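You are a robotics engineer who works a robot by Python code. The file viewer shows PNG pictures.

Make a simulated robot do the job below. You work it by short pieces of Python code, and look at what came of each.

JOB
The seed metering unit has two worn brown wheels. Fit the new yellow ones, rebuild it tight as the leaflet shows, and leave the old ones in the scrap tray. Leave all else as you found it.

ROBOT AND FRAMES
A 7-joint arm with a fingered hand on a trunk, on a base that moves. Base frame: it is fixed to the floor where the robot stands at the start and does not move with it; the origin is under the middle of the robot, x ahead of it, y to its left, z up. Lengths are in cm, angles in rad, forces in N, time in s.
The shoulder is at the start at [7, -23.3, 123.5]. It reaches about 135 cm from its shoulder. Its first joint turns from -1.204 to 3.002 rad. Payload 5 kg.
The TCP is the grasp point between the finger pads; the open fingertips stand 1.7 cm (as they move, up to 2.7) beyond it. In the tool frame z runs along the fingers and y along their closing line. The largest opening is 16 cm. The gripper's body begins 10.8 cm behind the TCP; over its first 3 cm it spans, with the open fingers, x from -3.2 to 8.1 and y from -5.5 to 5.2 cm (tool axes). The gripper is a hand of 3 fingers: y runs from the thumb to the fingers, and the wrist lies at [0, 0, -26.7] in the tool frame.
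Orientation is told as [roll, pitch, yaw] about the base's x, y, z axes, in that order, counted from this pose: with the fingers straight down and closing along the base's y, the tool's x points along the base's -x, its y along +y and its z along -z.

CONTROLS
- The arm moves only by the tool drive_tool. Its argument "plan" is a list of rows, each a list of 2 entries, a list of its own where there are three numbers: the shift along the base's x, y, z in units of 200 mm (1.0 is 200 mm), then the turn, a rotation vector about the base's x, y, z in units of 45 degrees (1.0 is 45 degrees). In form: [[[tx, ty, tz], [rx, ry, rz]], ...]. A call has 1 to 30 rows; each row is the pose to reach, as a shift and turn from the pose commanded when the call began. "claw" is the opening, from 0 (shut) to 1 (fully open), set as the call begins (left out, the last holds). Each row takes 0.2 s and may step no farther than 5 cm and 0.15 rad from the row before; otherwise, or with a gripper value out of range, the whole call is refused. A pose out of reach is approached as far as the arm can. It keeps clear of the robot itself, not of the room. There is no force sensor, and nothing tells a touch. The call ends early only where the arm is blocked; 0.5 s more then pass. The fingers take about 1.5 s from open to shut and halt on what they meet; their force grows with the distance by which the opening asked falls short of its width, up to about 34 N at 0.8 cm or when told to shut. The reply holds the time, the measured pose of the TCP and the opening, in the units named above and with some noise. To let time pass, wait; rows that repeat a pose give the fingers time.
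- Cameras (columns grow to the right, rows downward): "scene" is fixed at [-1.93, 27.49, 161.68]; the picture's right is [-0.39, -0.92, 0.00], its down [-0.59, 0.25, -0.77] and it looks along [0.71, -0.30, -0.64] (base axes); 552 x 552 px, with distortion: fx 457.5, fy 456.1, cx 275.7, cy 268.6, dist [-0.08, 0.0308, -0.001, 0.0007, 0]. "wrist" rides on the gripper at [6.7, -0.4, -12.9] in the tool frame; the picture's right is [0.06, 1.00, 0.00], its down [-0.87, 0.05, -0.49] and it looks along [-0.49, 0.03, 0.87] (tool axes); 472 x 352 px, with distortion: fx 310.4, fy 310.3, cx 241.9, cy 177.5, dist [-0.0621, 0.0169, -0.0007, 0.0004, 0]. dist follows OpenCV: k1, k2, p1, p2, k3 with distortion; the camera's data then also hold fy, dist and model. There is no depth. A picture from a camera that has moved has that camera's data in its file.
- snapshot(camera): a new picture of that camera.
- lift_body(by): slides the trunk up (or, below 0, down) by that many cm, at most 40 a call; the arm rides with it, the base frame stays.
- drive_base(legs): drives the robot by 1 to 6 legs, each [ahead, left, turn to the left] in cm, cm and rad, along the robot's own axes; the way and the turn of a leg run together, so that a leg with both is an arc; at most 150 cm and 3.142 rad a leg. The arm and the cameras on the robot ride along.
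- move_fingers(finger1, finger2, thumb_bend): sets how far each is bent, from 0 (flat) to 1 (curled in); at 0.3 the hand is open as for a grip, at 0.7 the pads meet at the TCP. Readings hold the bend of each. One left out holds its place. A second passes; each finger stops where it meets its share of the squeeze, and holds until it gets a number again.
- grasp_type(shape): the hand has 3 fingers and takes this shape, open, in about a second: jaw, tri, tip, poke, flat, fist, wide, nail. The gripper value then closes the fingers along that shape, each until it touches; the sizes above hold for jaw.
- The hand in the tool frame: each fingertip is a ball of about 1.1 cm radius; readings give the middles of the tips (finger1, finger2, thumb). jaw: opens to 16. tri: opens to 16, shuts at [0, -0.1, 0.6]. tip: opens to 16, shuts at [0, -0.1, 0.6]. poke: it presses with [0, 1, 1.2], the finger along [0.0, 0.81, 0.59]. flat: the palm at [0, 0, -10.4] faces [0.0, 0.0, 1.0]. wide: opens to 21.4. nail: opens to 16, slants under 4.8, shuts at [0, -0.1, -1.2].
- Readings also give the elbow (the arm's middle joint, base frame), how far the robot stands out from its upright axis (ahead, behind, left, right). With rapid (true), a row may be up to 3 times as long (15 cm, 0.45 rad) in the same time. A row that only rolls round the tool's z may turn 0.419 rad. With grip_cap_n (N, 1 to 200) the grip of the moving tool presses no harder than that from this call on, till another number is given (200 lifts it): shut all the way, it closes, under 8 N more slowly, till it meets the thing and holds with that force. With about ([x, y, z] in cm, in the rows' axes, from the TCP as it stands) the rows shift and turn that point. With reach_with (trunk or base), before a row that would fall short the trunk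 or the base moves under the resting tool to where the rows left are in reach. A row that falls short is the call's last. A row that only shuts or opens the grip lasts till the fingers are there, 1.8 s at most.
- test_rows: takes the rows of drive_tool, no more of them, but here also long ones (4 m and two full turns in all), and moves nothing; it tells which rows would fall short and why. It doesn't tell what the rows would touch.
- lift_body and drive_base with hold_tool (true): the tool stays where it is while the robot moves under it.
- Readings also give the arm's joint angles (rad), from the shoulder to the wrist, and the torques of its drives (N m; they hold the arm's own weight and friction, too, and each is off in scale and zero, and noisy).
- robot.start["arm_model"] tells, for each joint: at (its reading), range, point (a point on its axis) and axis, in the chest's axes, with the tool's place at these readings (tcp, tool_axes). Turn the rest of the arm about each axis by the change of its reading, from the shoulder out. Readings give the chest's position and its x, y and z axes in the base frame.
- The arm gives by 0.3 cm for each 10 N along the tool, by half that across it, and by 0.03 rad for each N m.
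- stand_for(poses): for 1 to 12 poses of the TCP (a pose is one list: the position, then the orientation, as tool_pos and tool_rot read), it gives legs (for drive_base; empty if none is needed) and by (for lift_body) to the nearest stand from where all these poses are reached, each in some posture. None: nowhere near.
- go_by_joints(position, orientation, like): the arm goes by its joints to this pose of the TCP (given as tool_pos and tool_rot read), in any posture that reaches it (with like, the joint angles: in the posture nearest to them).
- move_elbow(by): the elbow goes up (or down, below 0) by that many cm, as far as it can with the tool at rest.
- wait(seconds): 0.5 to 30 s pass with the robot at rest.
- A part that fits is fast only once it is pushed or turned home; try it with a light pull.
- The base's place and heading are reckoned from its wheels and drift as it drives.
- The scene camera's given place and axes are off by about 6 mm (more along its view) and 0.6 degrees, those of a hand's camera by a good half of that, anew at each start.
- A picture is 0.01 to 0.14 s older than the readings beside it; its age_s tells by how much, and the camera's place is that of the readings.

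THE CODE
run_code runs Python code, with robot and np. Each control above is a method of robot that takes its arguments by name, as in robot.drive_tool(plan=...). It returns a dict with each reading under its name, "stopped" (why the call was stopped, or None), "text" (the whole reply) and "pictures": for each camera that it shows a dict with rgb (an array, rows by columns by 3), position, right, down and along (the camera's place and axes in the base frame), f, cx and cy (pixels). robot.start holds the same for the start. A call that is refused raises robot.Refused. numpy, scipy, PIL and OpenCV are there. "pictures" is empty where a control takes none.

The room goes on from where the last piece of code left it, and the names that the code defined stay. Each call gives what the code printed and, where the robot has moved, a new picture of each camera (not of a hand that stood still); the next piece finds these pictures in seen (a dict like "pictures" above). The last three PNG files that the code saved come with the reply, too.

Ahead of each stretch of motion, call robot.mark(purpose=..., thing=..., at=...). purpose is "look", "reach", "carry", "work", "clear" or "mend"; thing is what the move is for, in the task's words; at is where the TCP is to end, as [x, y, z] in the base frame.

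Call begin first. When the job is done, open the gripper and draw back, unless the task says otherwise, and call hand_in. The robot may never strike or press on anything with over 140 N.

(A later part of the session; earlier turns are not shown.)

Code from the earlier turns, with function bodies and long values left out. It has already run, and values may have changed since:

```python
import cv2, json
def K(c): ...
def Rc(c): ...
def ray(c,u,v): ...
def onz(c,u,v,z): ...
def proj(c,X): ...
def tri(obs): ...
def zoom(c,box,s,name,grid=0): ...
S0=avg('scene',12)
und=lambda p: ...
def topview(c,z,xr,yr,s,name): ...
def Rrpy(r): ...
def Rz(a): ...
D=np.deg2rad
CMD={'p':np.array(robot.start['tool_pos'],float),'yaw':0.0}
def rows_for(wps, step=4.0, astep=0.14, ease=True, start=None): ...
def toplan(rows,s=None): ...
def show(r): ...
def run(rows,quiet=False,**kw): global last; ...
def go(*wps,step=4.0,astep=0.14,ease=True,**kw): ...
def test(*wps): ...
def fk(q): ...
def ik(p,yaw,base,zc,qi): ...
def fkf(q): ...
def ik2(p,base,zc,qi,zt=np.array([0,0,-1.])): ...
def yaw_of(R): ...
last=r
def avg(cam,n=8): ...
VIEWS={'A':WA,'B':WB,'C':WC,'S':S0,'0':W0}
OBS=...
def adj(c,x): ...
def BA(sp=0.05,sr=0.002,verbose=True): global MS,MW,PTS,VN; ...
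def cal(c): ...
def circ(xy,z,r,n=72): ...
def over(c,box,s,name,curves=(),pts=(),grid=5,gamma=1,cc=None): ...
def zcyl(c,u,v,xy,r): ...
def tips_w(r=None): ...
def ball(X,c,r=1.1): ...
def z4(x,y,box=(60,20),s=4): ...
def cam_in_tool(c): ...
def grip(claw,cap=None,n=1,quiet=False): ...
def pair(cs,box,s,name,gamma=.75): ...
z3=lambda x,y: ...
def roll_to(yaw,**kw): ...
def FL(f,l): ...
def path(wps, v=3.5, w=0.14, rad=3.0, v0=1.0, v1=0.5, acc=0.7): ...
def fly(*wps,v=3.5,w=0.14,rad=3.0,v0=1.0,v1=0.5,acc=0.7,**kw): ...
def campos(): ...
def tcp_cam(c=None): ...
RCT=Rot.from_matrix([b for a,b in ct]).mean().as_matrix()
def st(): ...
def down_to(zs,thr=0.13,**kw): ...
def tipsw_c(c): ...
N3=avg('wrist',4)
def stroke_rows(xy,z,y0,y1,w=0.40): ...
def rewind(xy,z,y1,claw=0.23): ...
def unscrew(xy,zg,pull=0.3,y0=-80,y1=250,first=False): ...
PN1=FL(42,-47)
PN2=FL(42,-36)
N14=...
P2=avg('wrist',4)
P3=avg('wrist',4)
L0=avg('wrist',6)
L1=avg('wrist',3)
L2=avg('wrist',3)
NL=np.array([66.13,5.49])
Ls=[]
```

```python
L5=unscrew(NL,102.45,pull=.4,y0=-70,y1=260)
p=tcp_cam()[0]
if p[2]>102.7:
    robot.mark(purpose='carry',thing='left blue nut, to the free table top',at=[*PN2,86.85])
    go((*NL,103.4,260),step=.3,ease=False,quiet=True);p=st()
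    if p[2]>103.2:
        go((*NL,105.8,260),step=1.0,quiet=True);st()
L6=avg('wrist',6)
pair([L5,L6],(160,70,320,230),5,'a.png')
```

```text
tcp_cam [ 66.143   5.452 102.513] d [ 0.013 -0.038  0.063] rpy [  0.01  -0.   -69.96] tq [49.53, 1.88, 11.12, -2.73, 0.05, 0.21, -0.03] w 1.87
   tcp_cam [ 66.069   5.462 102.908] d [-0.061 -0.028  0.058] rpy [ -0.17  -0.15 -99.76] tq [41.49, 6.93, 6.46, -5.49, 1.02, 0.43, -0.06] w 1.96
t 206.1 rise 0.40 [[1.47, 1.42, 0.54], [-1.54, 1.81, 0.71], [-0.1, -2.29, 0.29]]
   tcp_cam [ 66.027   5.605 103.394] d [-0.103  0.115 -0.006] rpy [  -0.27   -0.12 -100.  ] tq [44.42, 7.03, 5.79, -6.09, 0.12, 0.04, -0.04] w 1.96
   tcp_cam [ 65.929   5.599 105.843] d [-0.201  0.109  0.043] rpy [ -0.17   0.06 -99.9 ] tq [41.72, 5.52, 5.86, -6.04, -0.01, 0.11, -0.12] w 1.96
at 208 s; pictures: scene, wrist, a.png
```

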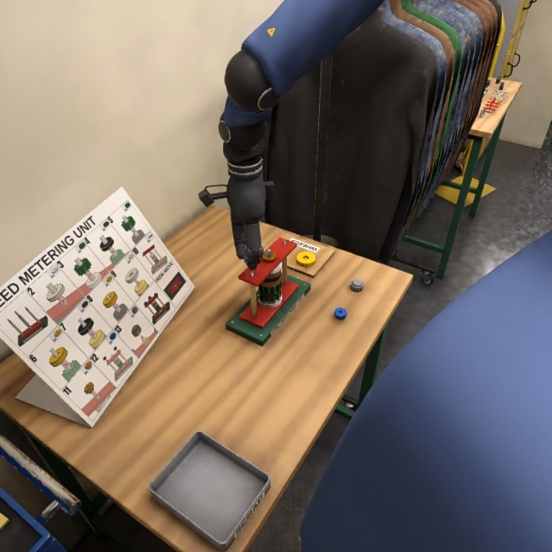

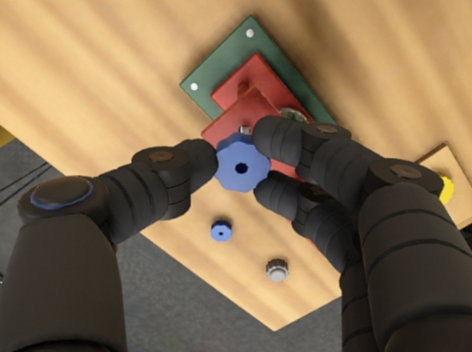

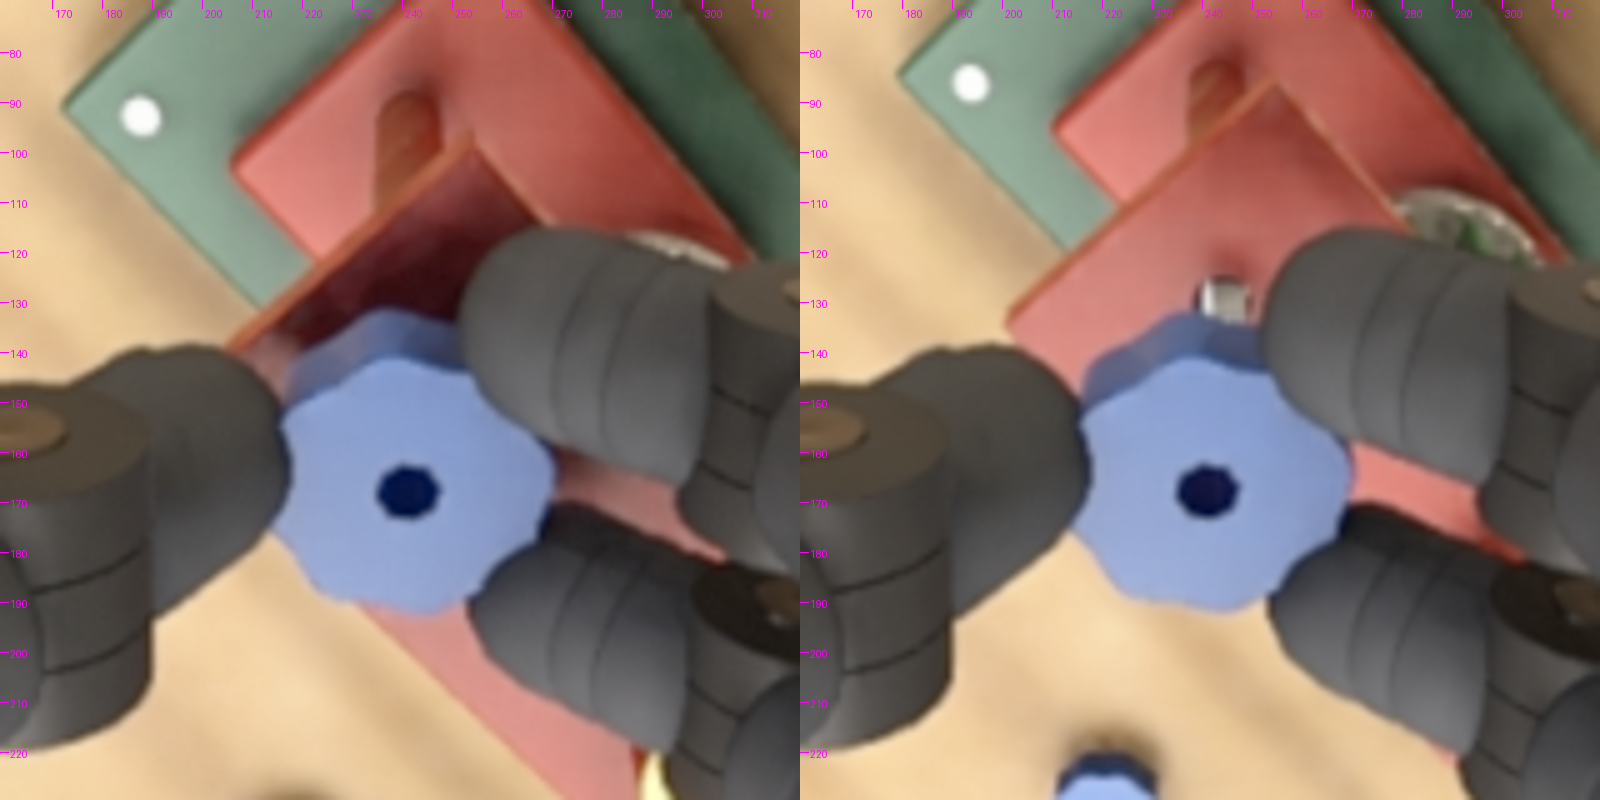

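```python
fly((*PN2,105.8,160),(*PN2,87.1,125),rad=5);st()
down_to([86.8],thr=.1)
P4=avg('wrist',4)
robot.mark(purpose='clear',thing='left blue nut',at=[*PN2,90])
run([np.r_[PN2,86.85,CMD['yaw']]]*4,claw=0.24,quiet=True)
P5=avg('wrist',4)
pair([P4,P5],(180,110,300,220),6,'a.png')
SS=avg('scene',12)
zoom((255*(SS['rgb']/255.)**.7).astype(np.uint8),(230,225,305,295),14,'b.png',5)
zoom(L0,(200,190,330,320),8,'c.png',10)
```

```text
t 213.5 pos [55.11, -4.95, 87.26] rot [0.003, -0.001, 2.187] w 1.96 stop None
  cmd [55.081 -5.111 87.1  ] 125.0 tips [[1.47, 1.42, 0.54], [-1.55, 1.72, 0.6], [-0.1, -2.29, 0.29]] 
  q [1.88, 0.346, -2.21, 2.206, -0.979, -0.059, -0.438] tq [45.68, 0.29, 8.59, -0.08, -0.01, -0.02, -0.04]
   tcp_cam [55.01  -4.731 87.21 ] d [-0.071  0.38   0.11 ] rpy [  0.05  -0.05 125.26] tq [45.68, 0.29, 8.59, -0.08, -0.01, -0.02, -0.04] w 1.96
86.8   tcp_cam [54.864 -4.904 86.976] d [-0.216  0.207  0.176] rpy [  0.22  -0.02 124.8 ] tq [44.43, 0.95, 8.48, 1.35, 0.04, 0.09, -0.16] w 1.96
at 216 s; pictures: scene, wrist, a.png, b.png, c.png
```

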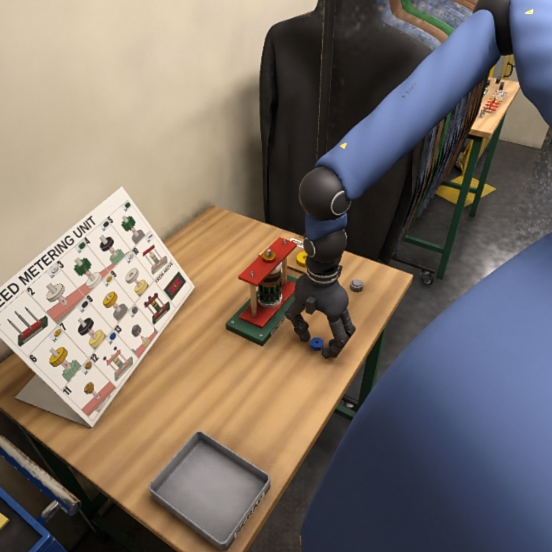

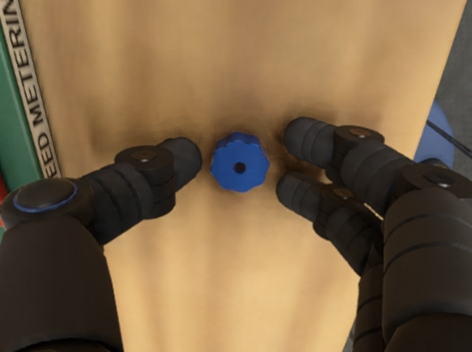

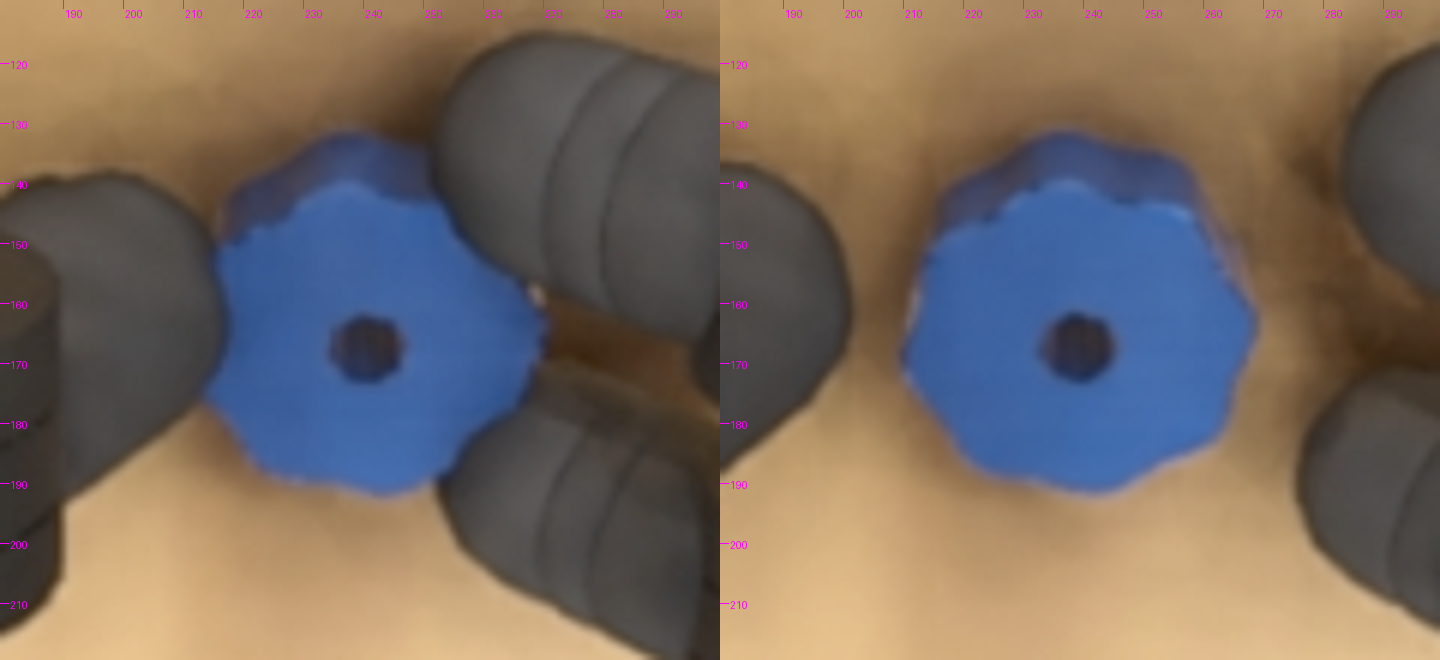

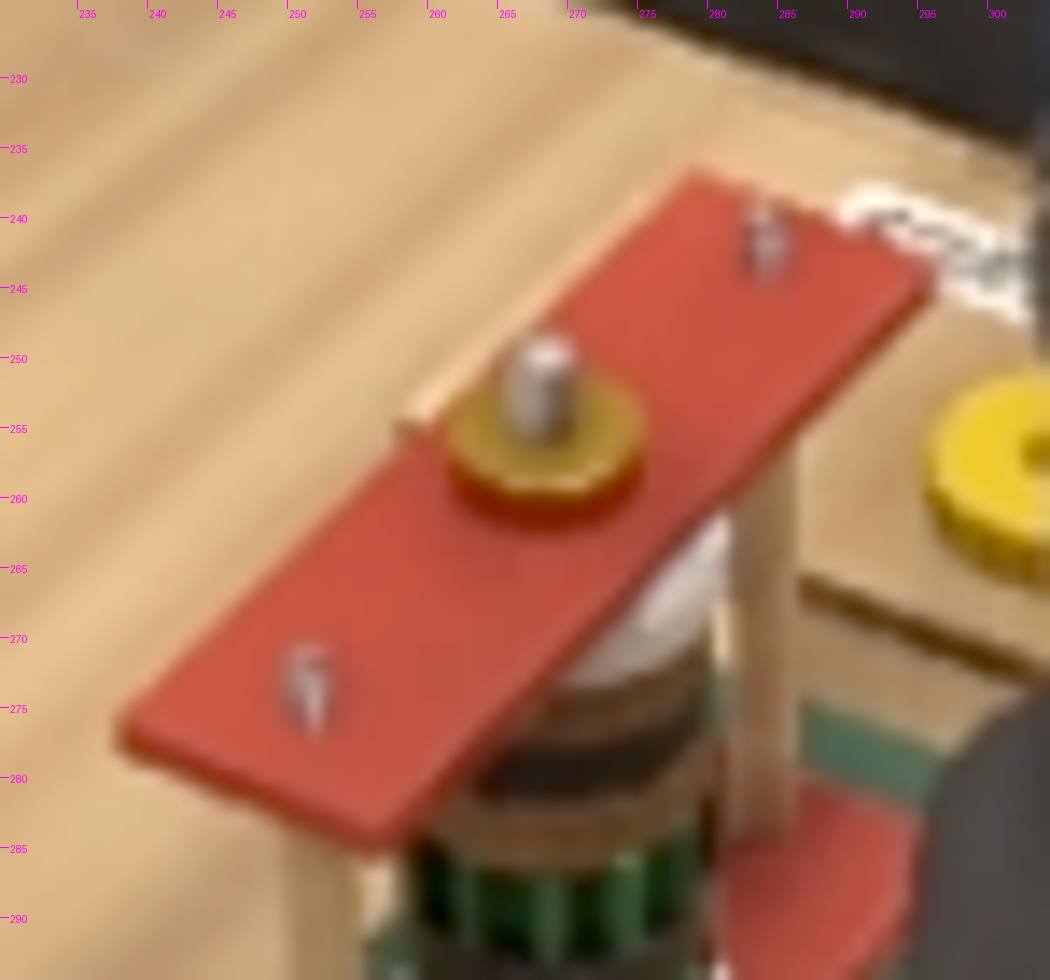

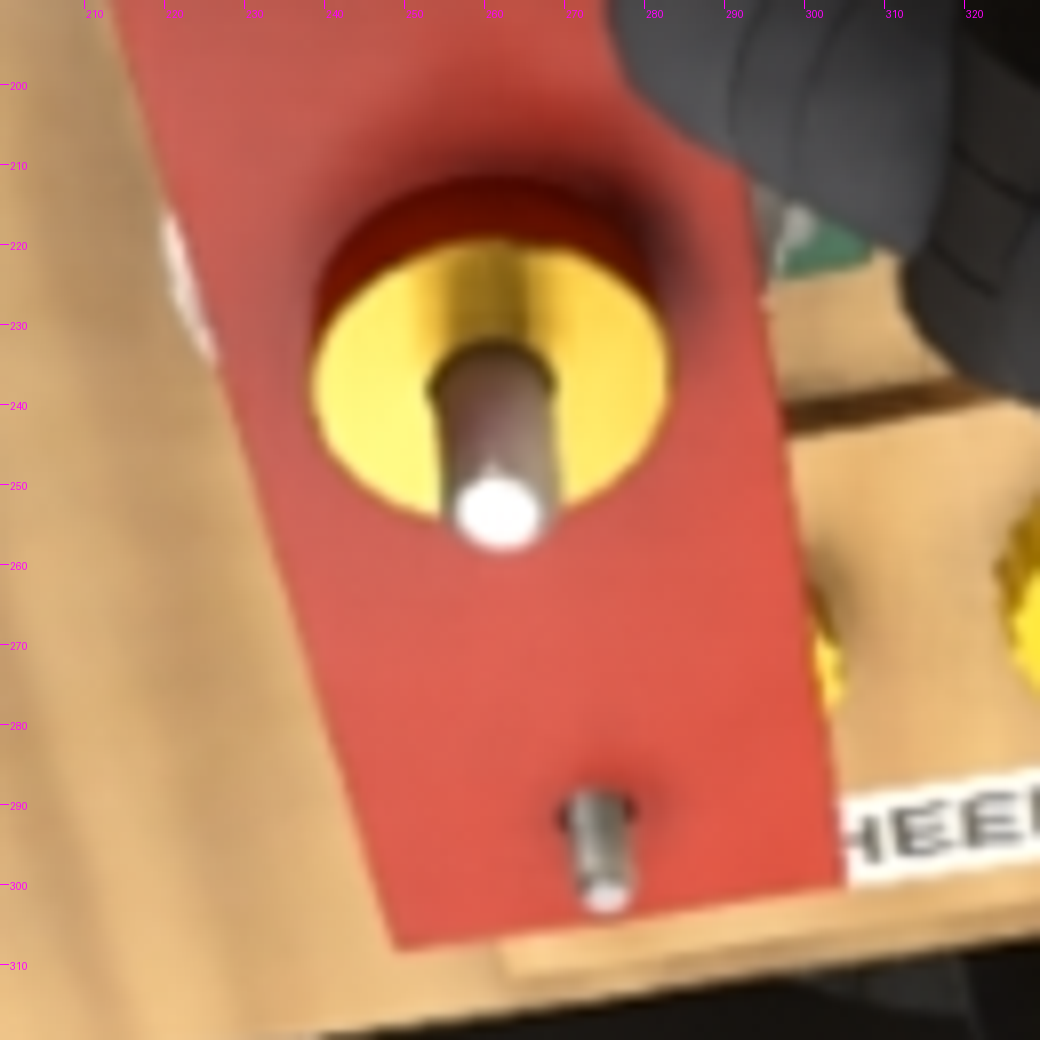

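```python
zoom(N14,(0,0,472,352),3,'a.png',20);zoom(L0,(0,0,472,352),3,'b.png',20);zoom(N3,(0,0,472,352),3,'c.png',20)
```

```text
at 216 s; pictures: a.png, b.png, c.png
```

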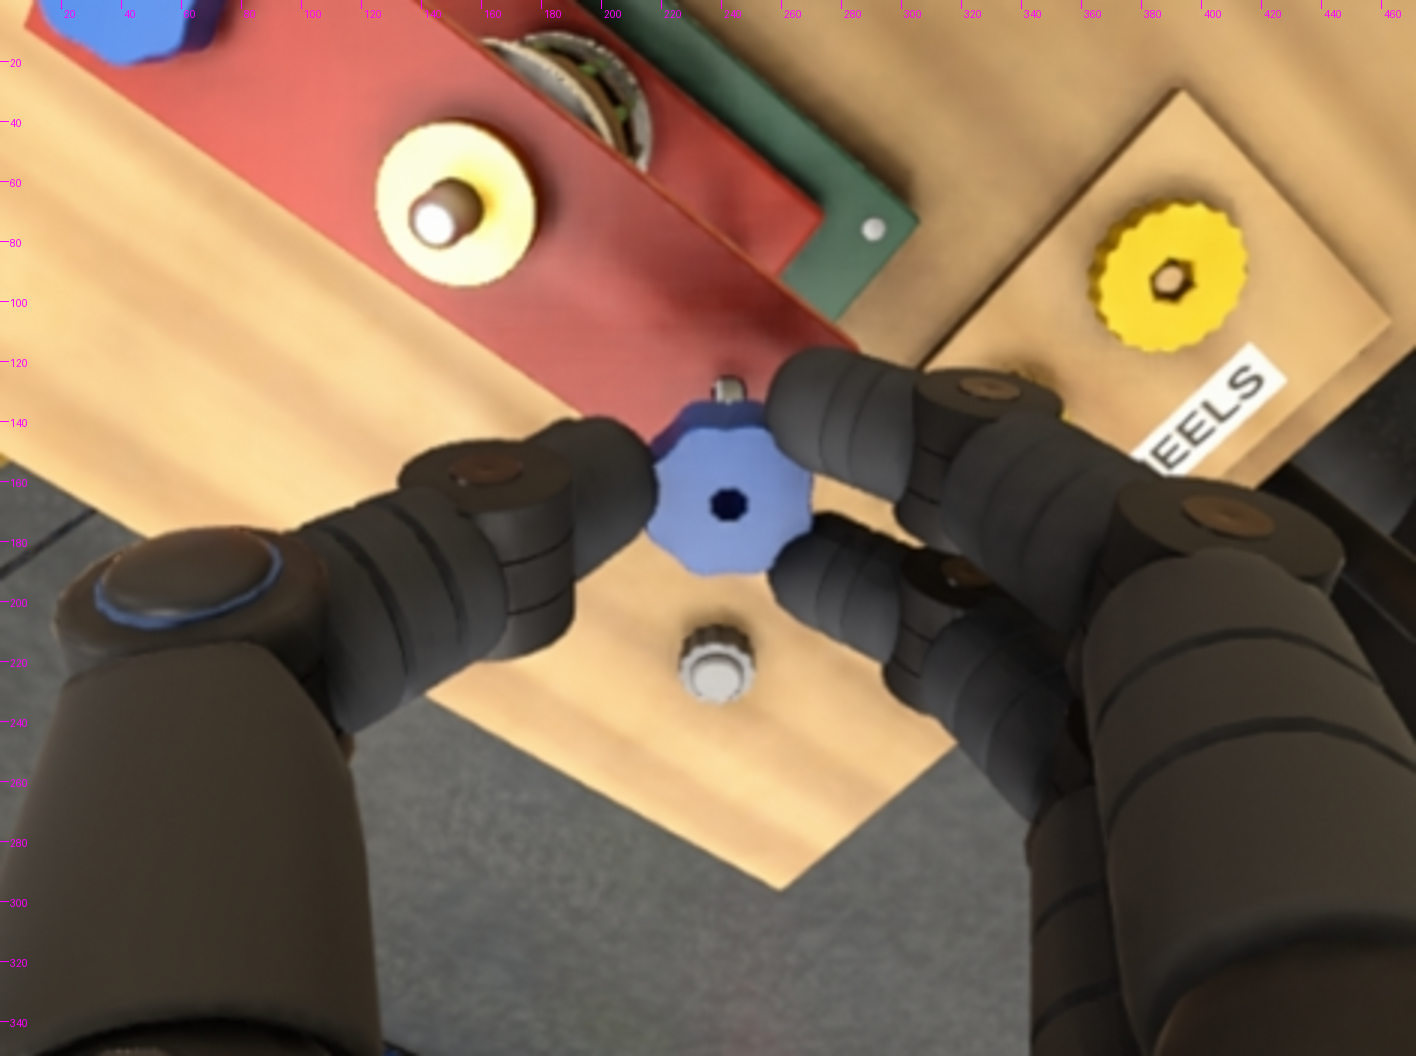

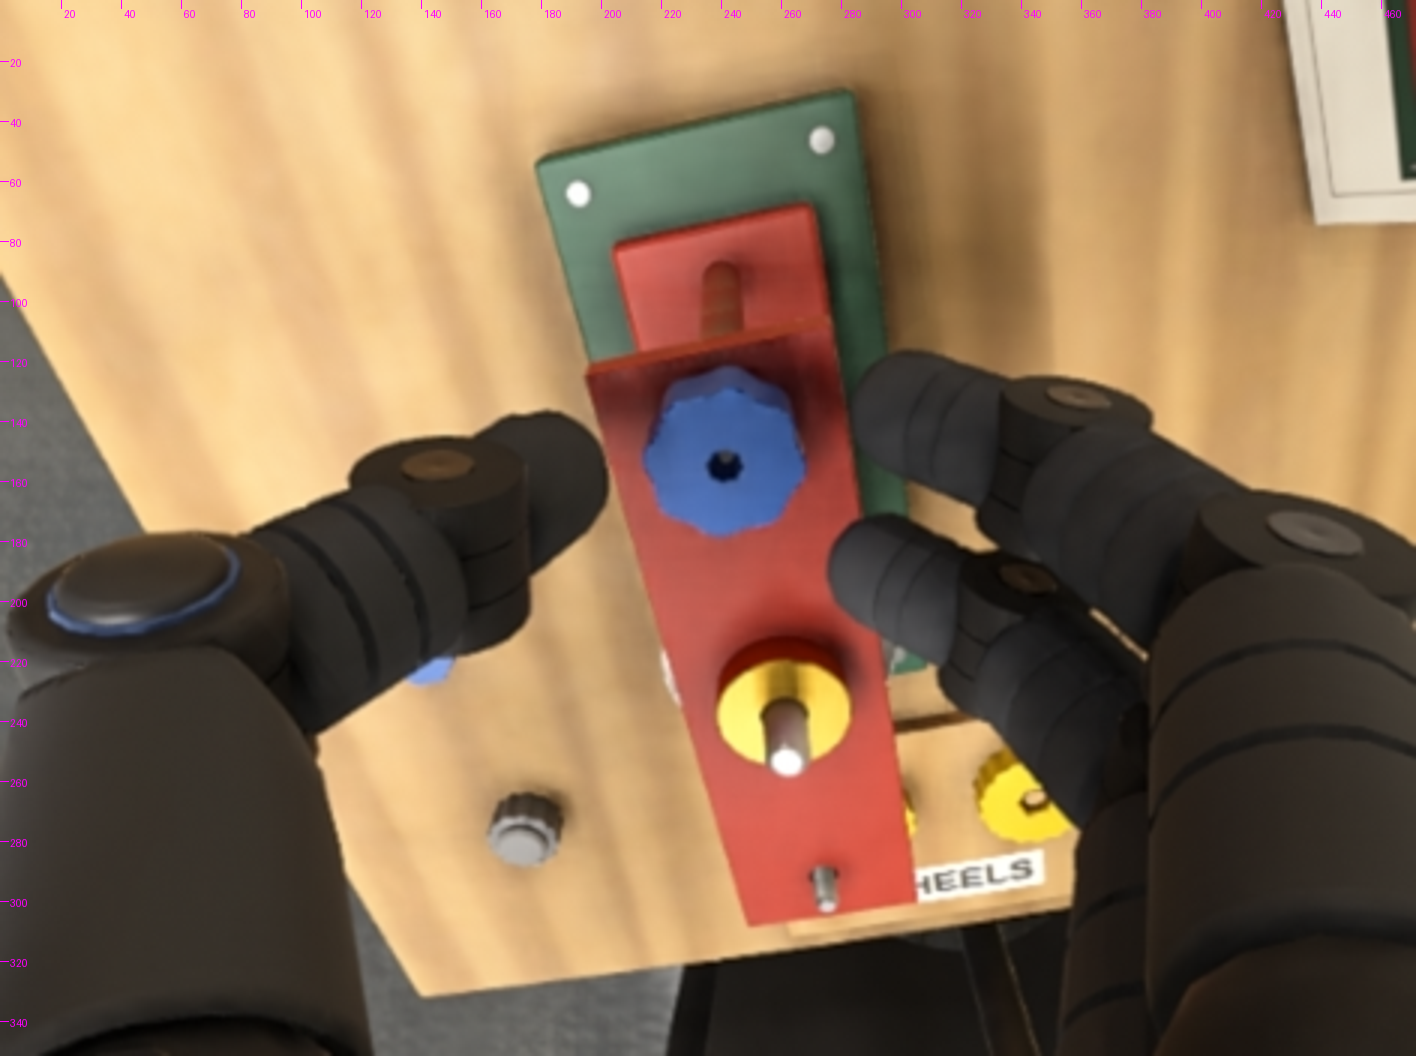

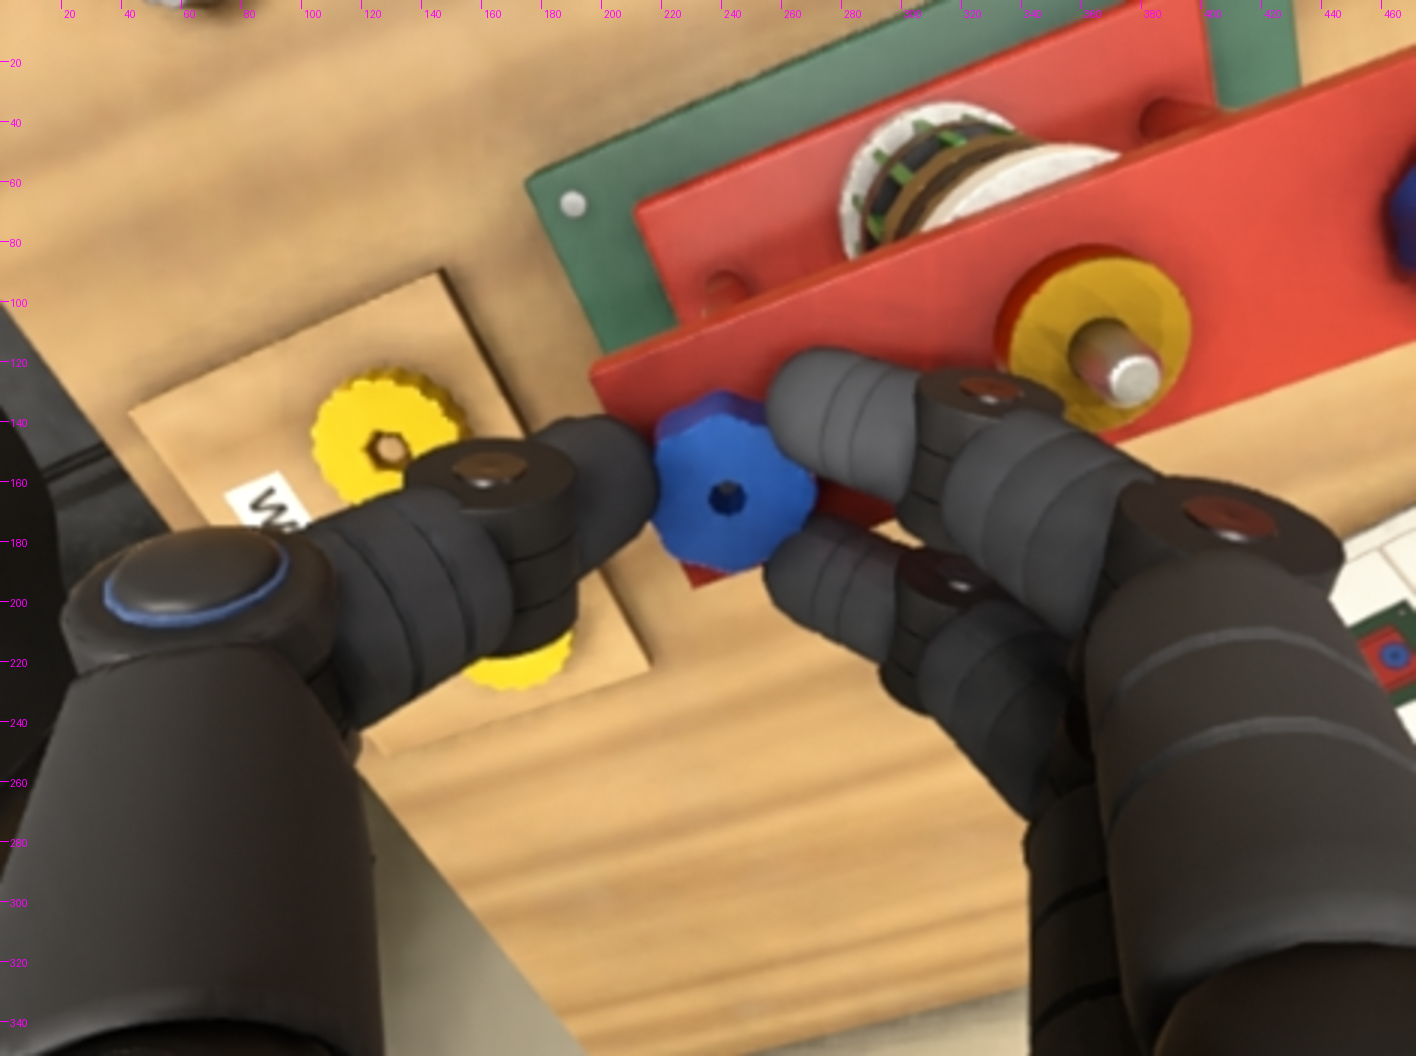

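```python
VIEWS.update(N14=N14,L0=L0,N3=N3,S2=SS)
z8=lambda x,y:(x/8+199.5,y/8+189.5)
OBS['N14']=dict(sBR=z3(873.5,229),y2=z3(1173,281),bBL=z3(1184,89),tnear=z3(781,891),shaft=z3(433.5,225),bush=z3(456,203),pFL=z3(23,26),capT=z3(715,678),bBR=z3(1393,321))
OBS['L0']=dict(sFL=z3(578.5,194),sBL=z3(821.5,140),nutL=z3(725,466),shaft=z8(499,513),bush=z8(491,381),studR=z8(605,896),pFR=z8(394,952),pBR=z8(849,887),pFL=z3(585,376),tnear=z3(422,997),leaf=z3(1315,223),capT=z3(521,845))
OBS['N3']=dict(sFR=z3(572.5,204),y1=z3(387,451),bFR=z3(128,413),bFL=z3(438,270),bBL=z3(651,667),shaft=z3(1135,380),bush=z3(1099,343),pFR=z3(590,377),pBR=z3(694,589))
z14=lambda x,y:(x/14+229.5,y/14+224.5)
OBS['S2']=dict(shaft=z14(546,354),studR=z14(763,209),pBL=z14(113,724),pBR=z14(693,166),pFR=z14(936,273),pFL=z14(375,830),capT=(357,283))
BA(sp=.08,sr=.002)
c=adj(L0,MW+VN['L0'])
zb=PTS['bush'][2]
print('bush dia',np.linalg.norm(onz(c,*z8(312,385),zb)-onz(c,*z8(670,378),zb)),'bore',np.linalg.norm(onz(c,*z8(427,390),zb)-onz(c,*z8(557,383),zb)),'shaft',np.linalg.norm(onz(c,*z8(440,500),101.7)-onz(c,*z8(561,495),101.7)),'tip',np.linalg.norm(onz(c,*z8(457,514),101.9)-onz(c,*z8(541,514),101.9)))
print('plate hole',np.linalg.norm(onz(c,*z8(557,818),99.55)-onz(c,*z8(637,810),99.55)),'stud',np.linalg.norm(onz(c,*z8(574,860),100.3)-onz(c,*z8(633,856),100.3)))
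print('bush bottom',zcyl(c,*z8(492,175),PTS['bush'][:2],1.5),'top',zcyl(c,*z8(492,237),PTS['bush'][:2],1.5))
```

```text
A rms 0.28 {}
B rms 0.31 {'pFL': (0.9, -0.0)}
C rms 0.17 {}
S rms 0.34 {}
0 rms 0.04 {}
D rms 0.21 {}
G2 rms 0.19 {}
G3 rms 0.19 {}
N14 rms 0.25 {}
L0 rms 0.21 {'bush': (-0.2, -0.8)}
N3 rms 0.30 {}
S2 rms 0.35 {'pFR': (0.3, -0.8)}
MW [ 0.006 -0.234 -0.143] [-0.188 -0.279 -0.238] sd [0.051 0.157 0.264] [0.075 0.088 0.134]
MS [-0.227  0.966 -0.891] [-0.112  0.355 -0.27 ]
 vn A [ 0.032  0.05  -0.001] [-0.044 -0.027  0.111]
 vn B [ 0.039 -0.016 -0.023] [ 0.039 -0.01   0.016]
 vn C [ 0.077  0.033 -0.038] [ 0.023  0.04  -0.021]
 vn 0 [ 0.012  0.019 -0.004] [ 0.033 -0.022 -0.016]
 vn D [-0.06   0.088  0.072] [-0.014  0.028  0.026]
 vn G2 [-0.095 -0.036 -0.043] [ 0.036  0.004 -0.071]
 vn G3 [ 0.041 -0.026 -0.057] [ 0.019  0.004 -0.122]
 vn N14 [-0.026 -0.054  0.048] [-0.114 -0.014  0.058]
 vn L0 [-0.053 -0.039  0.026] [-0.053  0.059  0.068]
 vn N3 [ 0.024 -0.025  0.013] [ 0.041 -0.093 -0.08 ]
bBL [89.648 -4.413 85.337] [0.08  0.068 0.329]
bFL [ 75.753 -14.16   85.339] [0.061 0.061 0.329]
bFR [ 83.052 -24.315  85.345] [0.08  0.086 0.328]
bush [ 69.94    0.123 100.458] [0.047 0.05  0.313]
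cap [ 69.909   0.113 102.532] [0.048 0.047 0.314]
capT [ 68.104 -22.543  86.148] [0.076 0.123 0.343]
leaf [83.98  14.744 85.042] [0.114 0.092 0.348]
nutL [ 66.191   5.418 101.204] [0.053 0.054 0.31 ]
nutR [ 73.709  -5.222 101.215] [0.047 0.046 0.311]
pBL [67.119  8.143 99.606] [0.059 0.063 0.311]
pBR [76.626 -5.208 99.605] [0.049 0.045 0.311]
pFL [63.298  5.416 99.597] [0.058 0.058 0.311]
pFR [72.731 -7.938 99.596] [0.044 0.044 0.311]
sBL [67.379 10.295 86.565] [0.073 0.074 0.326]
sBR [78.705 -5.727 86.566] [0.056 0.056 0.326]
sFL [61.183  5.903 86.564] [0.067 0.067 0.326]
sFR [ 72.516 -10.148  86.567] [0.055 0.053 0.326]
shaft [ 69.949   0.073 102.089] [0.046 0.048 0.31 ]
studR [ 73.664  -5.16  100.678] [0.108 0.146 0.339]
tfar [120.455  -0.664  84.362] [0.2   0.148 0.329]
tnear [ 66.916 -38.711  84.363] [0.096 0.103 0.328]
y1 [ 81.736 -14.88   86.784] [0.077 0.068 0.332]
y2 [ 88.299 -10.228  86.783] [0.083 0.073 0.332]
bush dia 3.0035938440339263 bore 1.0920956358480798 shaft 0.9666399557716032 tip 0.6656920552113778
plate hole 0.8055058283217869 stud 0.5744477061773658
bush bottom 99.69689971960517 top 100.55039939994577
at 216 s; pictures: none, as the robot has not moved
```

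```python
U=np.array([69.95,0.09])
robot.mark(purpose='reach',thing='brass bush',at=[*U,100.8])
fly((*PN2,107,125),(*FL(47,-37.5),108,125),rad=4,v1=1.0,quiet=True)
r=robot.grasp_type(shape='nail');last=r;print(r['fingertips'],r['width'])
fly((*U,108,125),(*U,105.5,125),v=1.6,rad=2,claw=0.26);st()
B1=avg('wrist',6);SS=avg('scene',10)
over(B1,(120,60,360,260),5,'a.png',[ball(X,cal(B1)) for X in tipsw_c(B1)]+[circ(U,100.45,1.5)],grid=10,gamma=.7)
over(SS,(230,200,310,285),12,'b.png',[ball(X,cal(SS)) for X in tipsw_c(B1)],gamma=.6)
```

```text
[[1.51, 8.89, 0.71], [-1.48, 8.88, 0.67], [-0.03, -9.03, 0.61]] 15.93
t 221.9 pos [69.98, 0.28, 105.45] rot [0.004, -0.001, 2.177] w 4.48 stop None
  cmd [ 69.95   0.09 105.5 ] 125.0 tips [[1.52, 3.17, -1.19], [-1.49, 3.06, -1.2], [0.01, -3.38, -1.16]] 
  q [2.093, 0.297, -2.094, 1.904, -1.077, 0.354, -0.614] tq [48.04, 2.08, 10.56, -4.76, 0.15, -0.13, 0.1]
   tcp_cam [ 69.881   0.385 105.447] d [-0.069  0.295 -0.053] rpy [  0.16  -0.04 124.83] tq [48.04, 2.08, 10.56, -4.76, 0.15, -0.13, 0.1] w 4.48
at 222 s; pictures: scene, wrist, a.png, b.png
```

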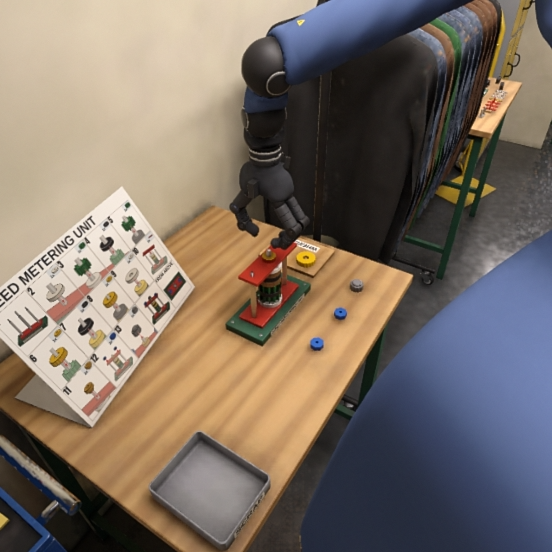

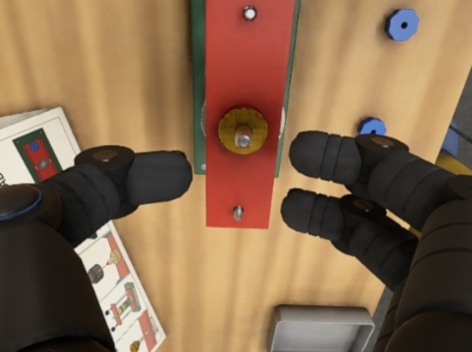

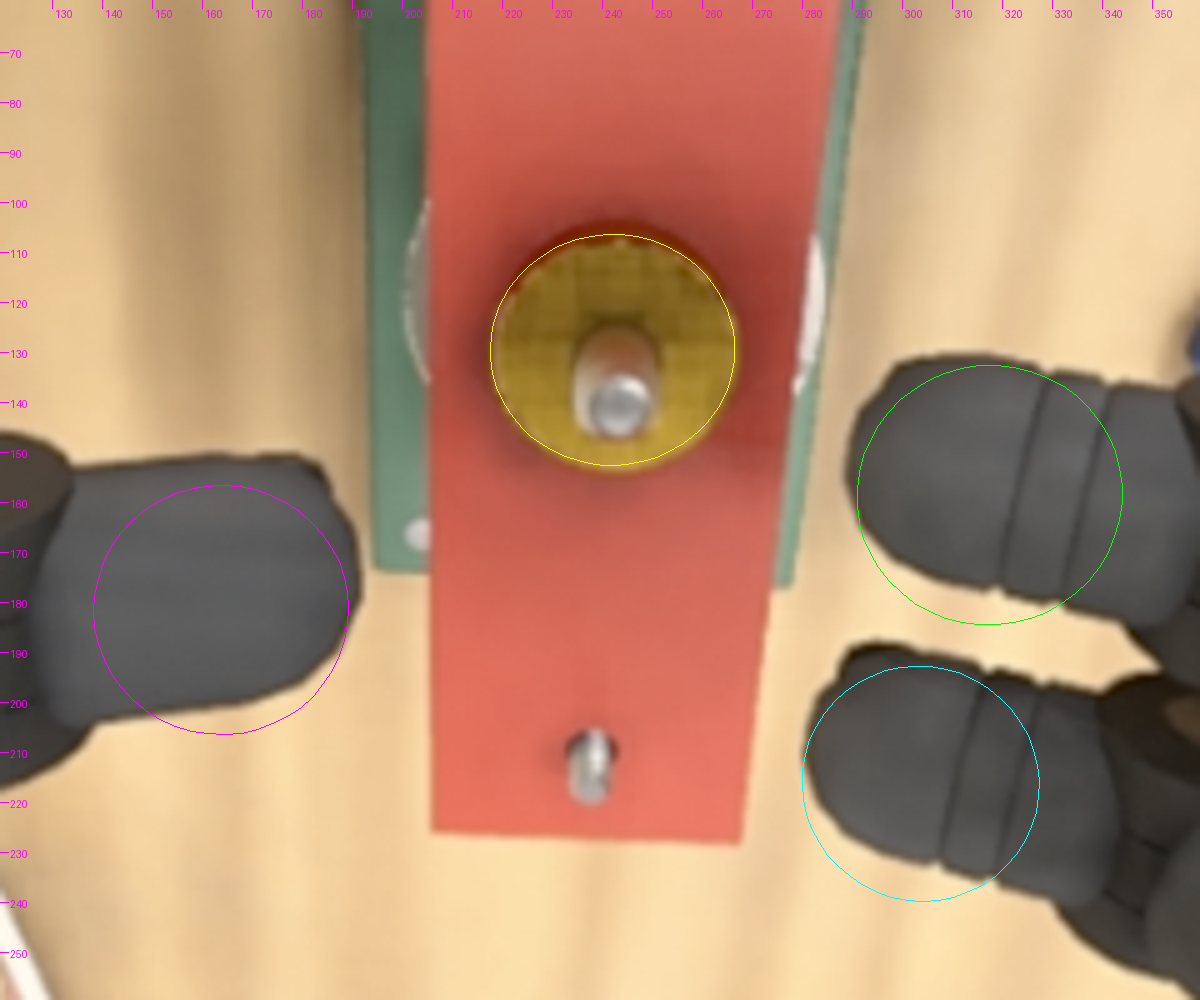

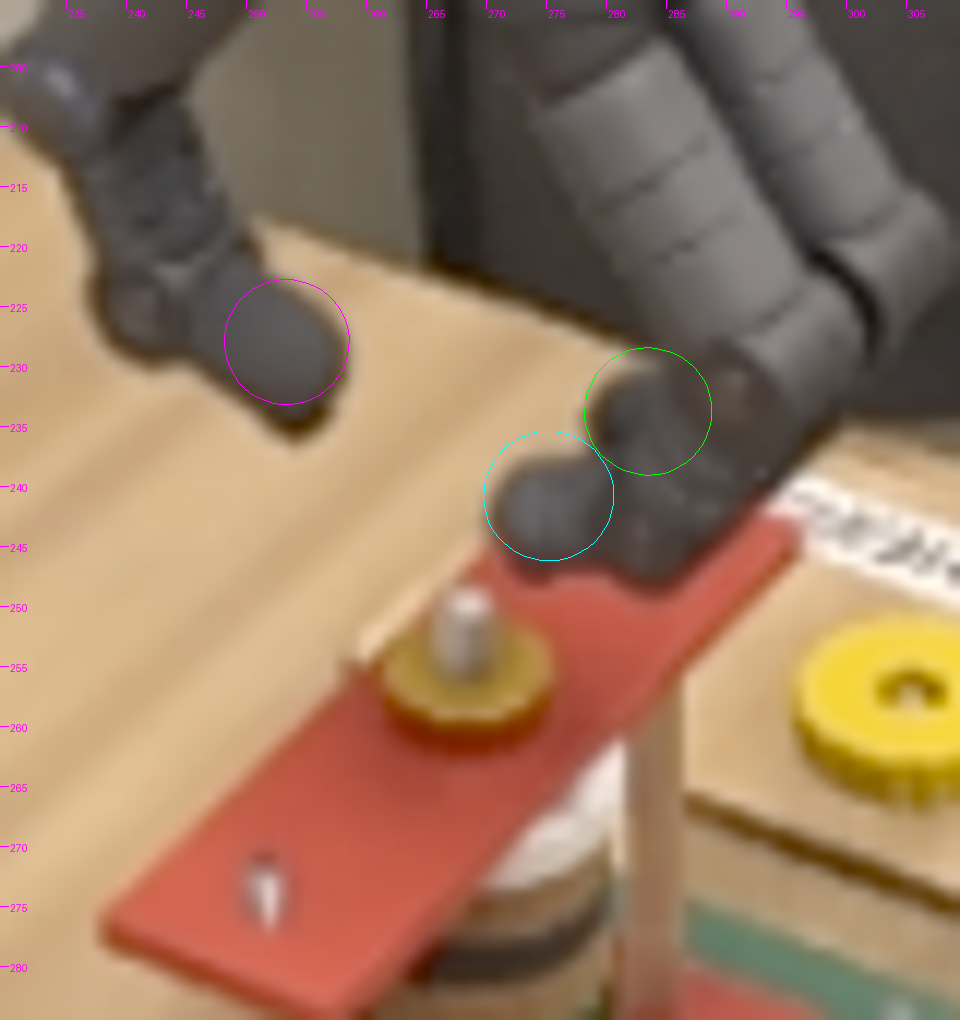

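```python
DZ=0.55
MW=MW.copy();MW[:3]+=RCT@np.array([0,0,-DZ]);MS=MS.copy();MS[:3]+=Rc(S0)@np.array([0,0,DZ])
for k in PTS: PTS[k]=PTS[k]+[0,0,DZ]
print(MW,MS)
Uc=U-np.array([-0.03,0.12])   # aim, less the arm's small offset here
go((*Uc,100.8,125),step=1.0,claw=0.195);st()
B2=avg('wrist',4)
down_to([100.55,100.35,100.2,100.05],thr=.12)
B3=avg('wrist',4);SS=avg('scene',10)
pair([B2,B3],(160,110,320,250),5,'a.png')
zoom((255*(SS['rgb']/255.)**.6).astype(np.uint8),(235,225,305,285),14,'b.png',5);print(last['fingertips'])
```

```text
[ 0.006  0.036 -0.622 -0.003 -0.005 -0.004] [-0.227  0.543 -1.242 -0.002  0.006 -0.005]
t 223.7 pos [69.94, 0.1, 100.81] rot [0.004, -0.003, 2.177] w 3.0 stop None
  cmd [ 69.98  -0.03 100.8 ] 125.0 tips [[1.48, 2.71, -1.1], [-1.57, 2.6, -1.2], [0.03, -2.75, -1.38]] 
  q [2.035, 0.288, -2.124, 1.902, -1.047, 0.29, -0.613] tq [49.48, 2.45, 10.55, -2.82, 0.14, -0.1, -0.12]
   tcp_cam [ 69.846   0.113 100.698] d [-0.134  0.143 -0.102] rpy [  0.19  -0.04 124.82] tq [49.48, 2.45, 10.55, -2.82, 0.14, -0.1, -0.12] w 3.0
100.55   tcp_cam [ 69.898   0.108 100.452] d [-0.082  0.138 -0.098] rpy [  0.07  -0.17 124.87] tq [48.51, 1.77, 10.44, -3.48, -0.01, 0.19, -0.04] w 3.0
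100.35   tcp_cam [ 69.918   0.056 100.404] d [-0.062  0.086  0.054] rpy [  0.06  -0.1  124.88] tq [49.86, 0.77, 9.92, -3.92, 0.05, 0.09, -0.19] w 3.0
[[1.48, 2.71, -1.1], [-1.57, 2.6, -1.2], [0.03, -2.75, -1.38]]
at 225 s; pictures: scene, wrist, a.png, b.png
```

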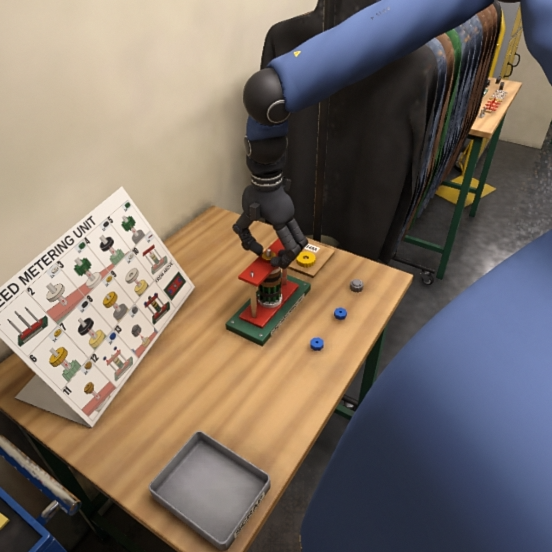

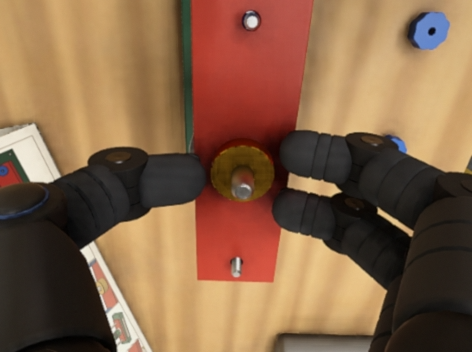

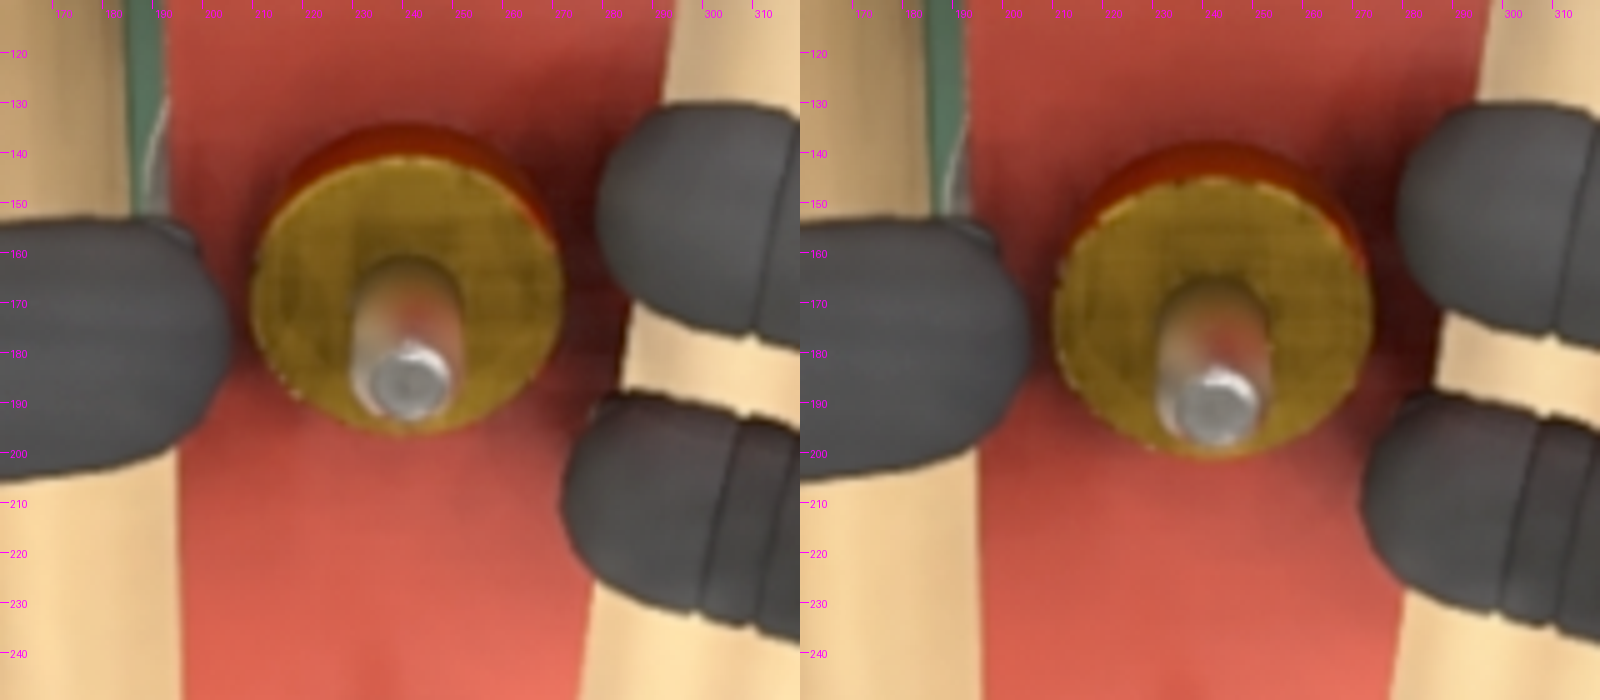

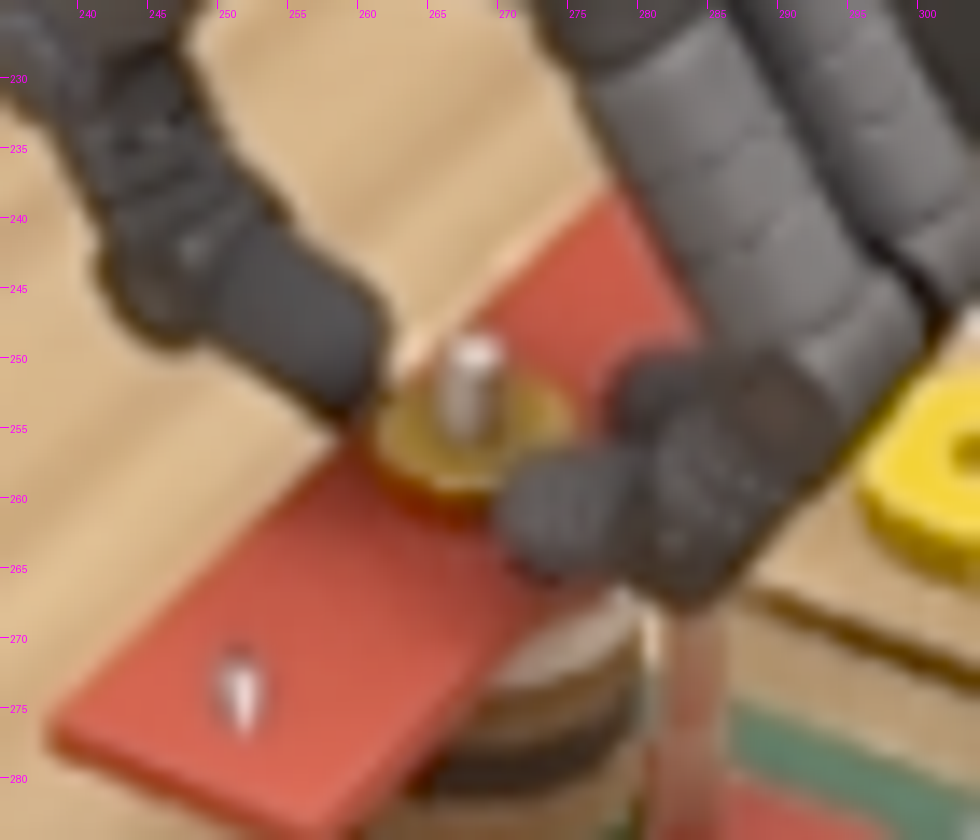

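```python
def shift(c0,c1,box):
    g=lambda c:cv2.cvtColor(c['rgb'],cv2.COLOR_RGB2GRAY).astype(np.float32)
    a,b=g(c0),g(c1);m=np.zeros(a.shape,np.uint8);m[box[1]:box[3],box[0]:box[2]]=1
    Wm=np.eye(2,3,dtype=np.float32)
    res=cv2.matchTemplate(b[max(box[1]-14,0):box[3]+14,max(box[0]-14,0):box[2]+14],a[box[1]:box[3],box[0]:box[2]],cv2.TM_CCOEFF_NORMED)
    iy,ix=np.unravel_index(res.argmax(),res.shape)
    def sub(l,c_,r): return 0.5*(l-r)/(l-2*c_+r)
    dx=ix+(sub(*res[iy,ix-1:ix+2]) if 0<ix<res.shape[1]-1 else 0)-(box[0]-max(box[0]-14,0))
    dy=iy+(sub(*res[iy-1:iy+2,ix]) if 0<iy<res.shape[0]-1 else 0)-(box[1]-max(box[1]-14,0))
    return np.round([dx,dy,res.max()],2)
prev=B3;bx=(222,135,262,165)
print(shift(B2,B3,(222,130,262,160)))
for z in (100.2,100.05,99.9):
    run([np.r_[Uc,z,CMD['yaw']]]*2,quiet=True);st();c=avg('wrist',3);s=shift(prev,c,bx);print(z,s);prev=c
    if s[1]<0.8: break
B4=prev
```

```text
[1.59 4.03 0.91]
   tcp_cam [ 69.819   0.036 100.351] d [-0.161  0.066  0.151] rpy [  0.04  -0.07 124.83] tq [48.28, 0.92, 10.38, -4.22, 0.05, 0.15, 0.13] w 3.0
100.2 [-1.71  0.71  0.91]
at 225 s; pictures: scene, wrist
```

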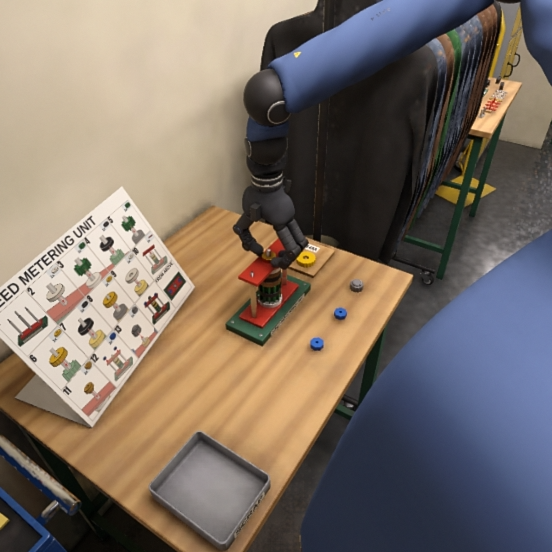

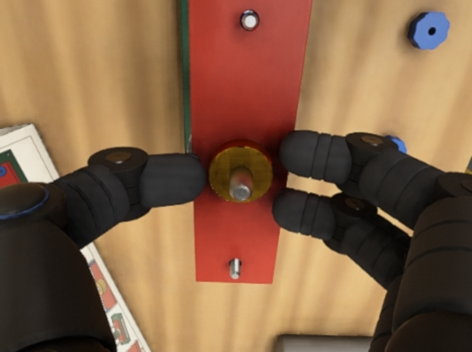

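```python
grip(0.0,cap=10);st()
B5=avg('wrist',3)
robot.mark(purpose='carry',thing='brass bush, to the free table top',at=[*FL(42,-24),86])
go((*Uc,101.2,125),step=.35,ease=False);st()
B6=avg('wrist',3);SS=avg('scene',10)
pair([B5,B6],(160,110,320,250),5,'a.png')
zoom((255*(SS['rgb']/255.)**.6).astype(np.uint8),(235,225,305,285),14,'b.png',5)
```

```text
t 226.5 pos [70.02, -0.02, 100.36] rot [0.002, -0.001, 2.177] w 1.97 stop None
  cmd [ 69.98  -0.03 100.2 ] 125.0 tips [[1.63, 1.9, -1.24], [-1.48, 1.81, -1.19], [0.05, -2.47, -1.29]] 
  q [2.028, 0.288, -2.126, 1.902, -1.045, 0.281, -0.613] tq [47.13, 1.72, 10.06, -4.63, -0.02, 0.1, -0.17]
   tcp_cam [ 69.821   0.039 100.381] d [-0.159  0.069  0.181] rpy [  0.03  -0.07 124.82] tq [47.13, 1.72, 10.06, -4.63, -0.02, 0.1, -0.17] w 1.97
t 227.6 pos [69.88, 0.07, 101.42] rot [0.002, -0.001, 2.177] w 1.85 stop None
  cmd [ 69.98  -0.03 101.2 ] 125.0 tips [[1.51, 1.92, -1.1], [-1.48, 1.81, -1.19], [0.05, -2.39, -1.36]] 
  q [2.046, 0.286, -2.129, 1.904, -1.042, 0.297, -0.609] tq [48.25, 2.07, 10.85, -3.69, 0.46, 0.35, -0.15]
   tcp_cam [ 69.822   0.149 101.193] d [-0.158  0.179 -0.007] rpy [  0.16  -0.09 124.77] tq [48.25, 2.07, 10.85, -3.69, 0.46, 0.35, -0.15] w 1.85
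at 228 s; pictures: scene, wrist, a.png, b.png
```

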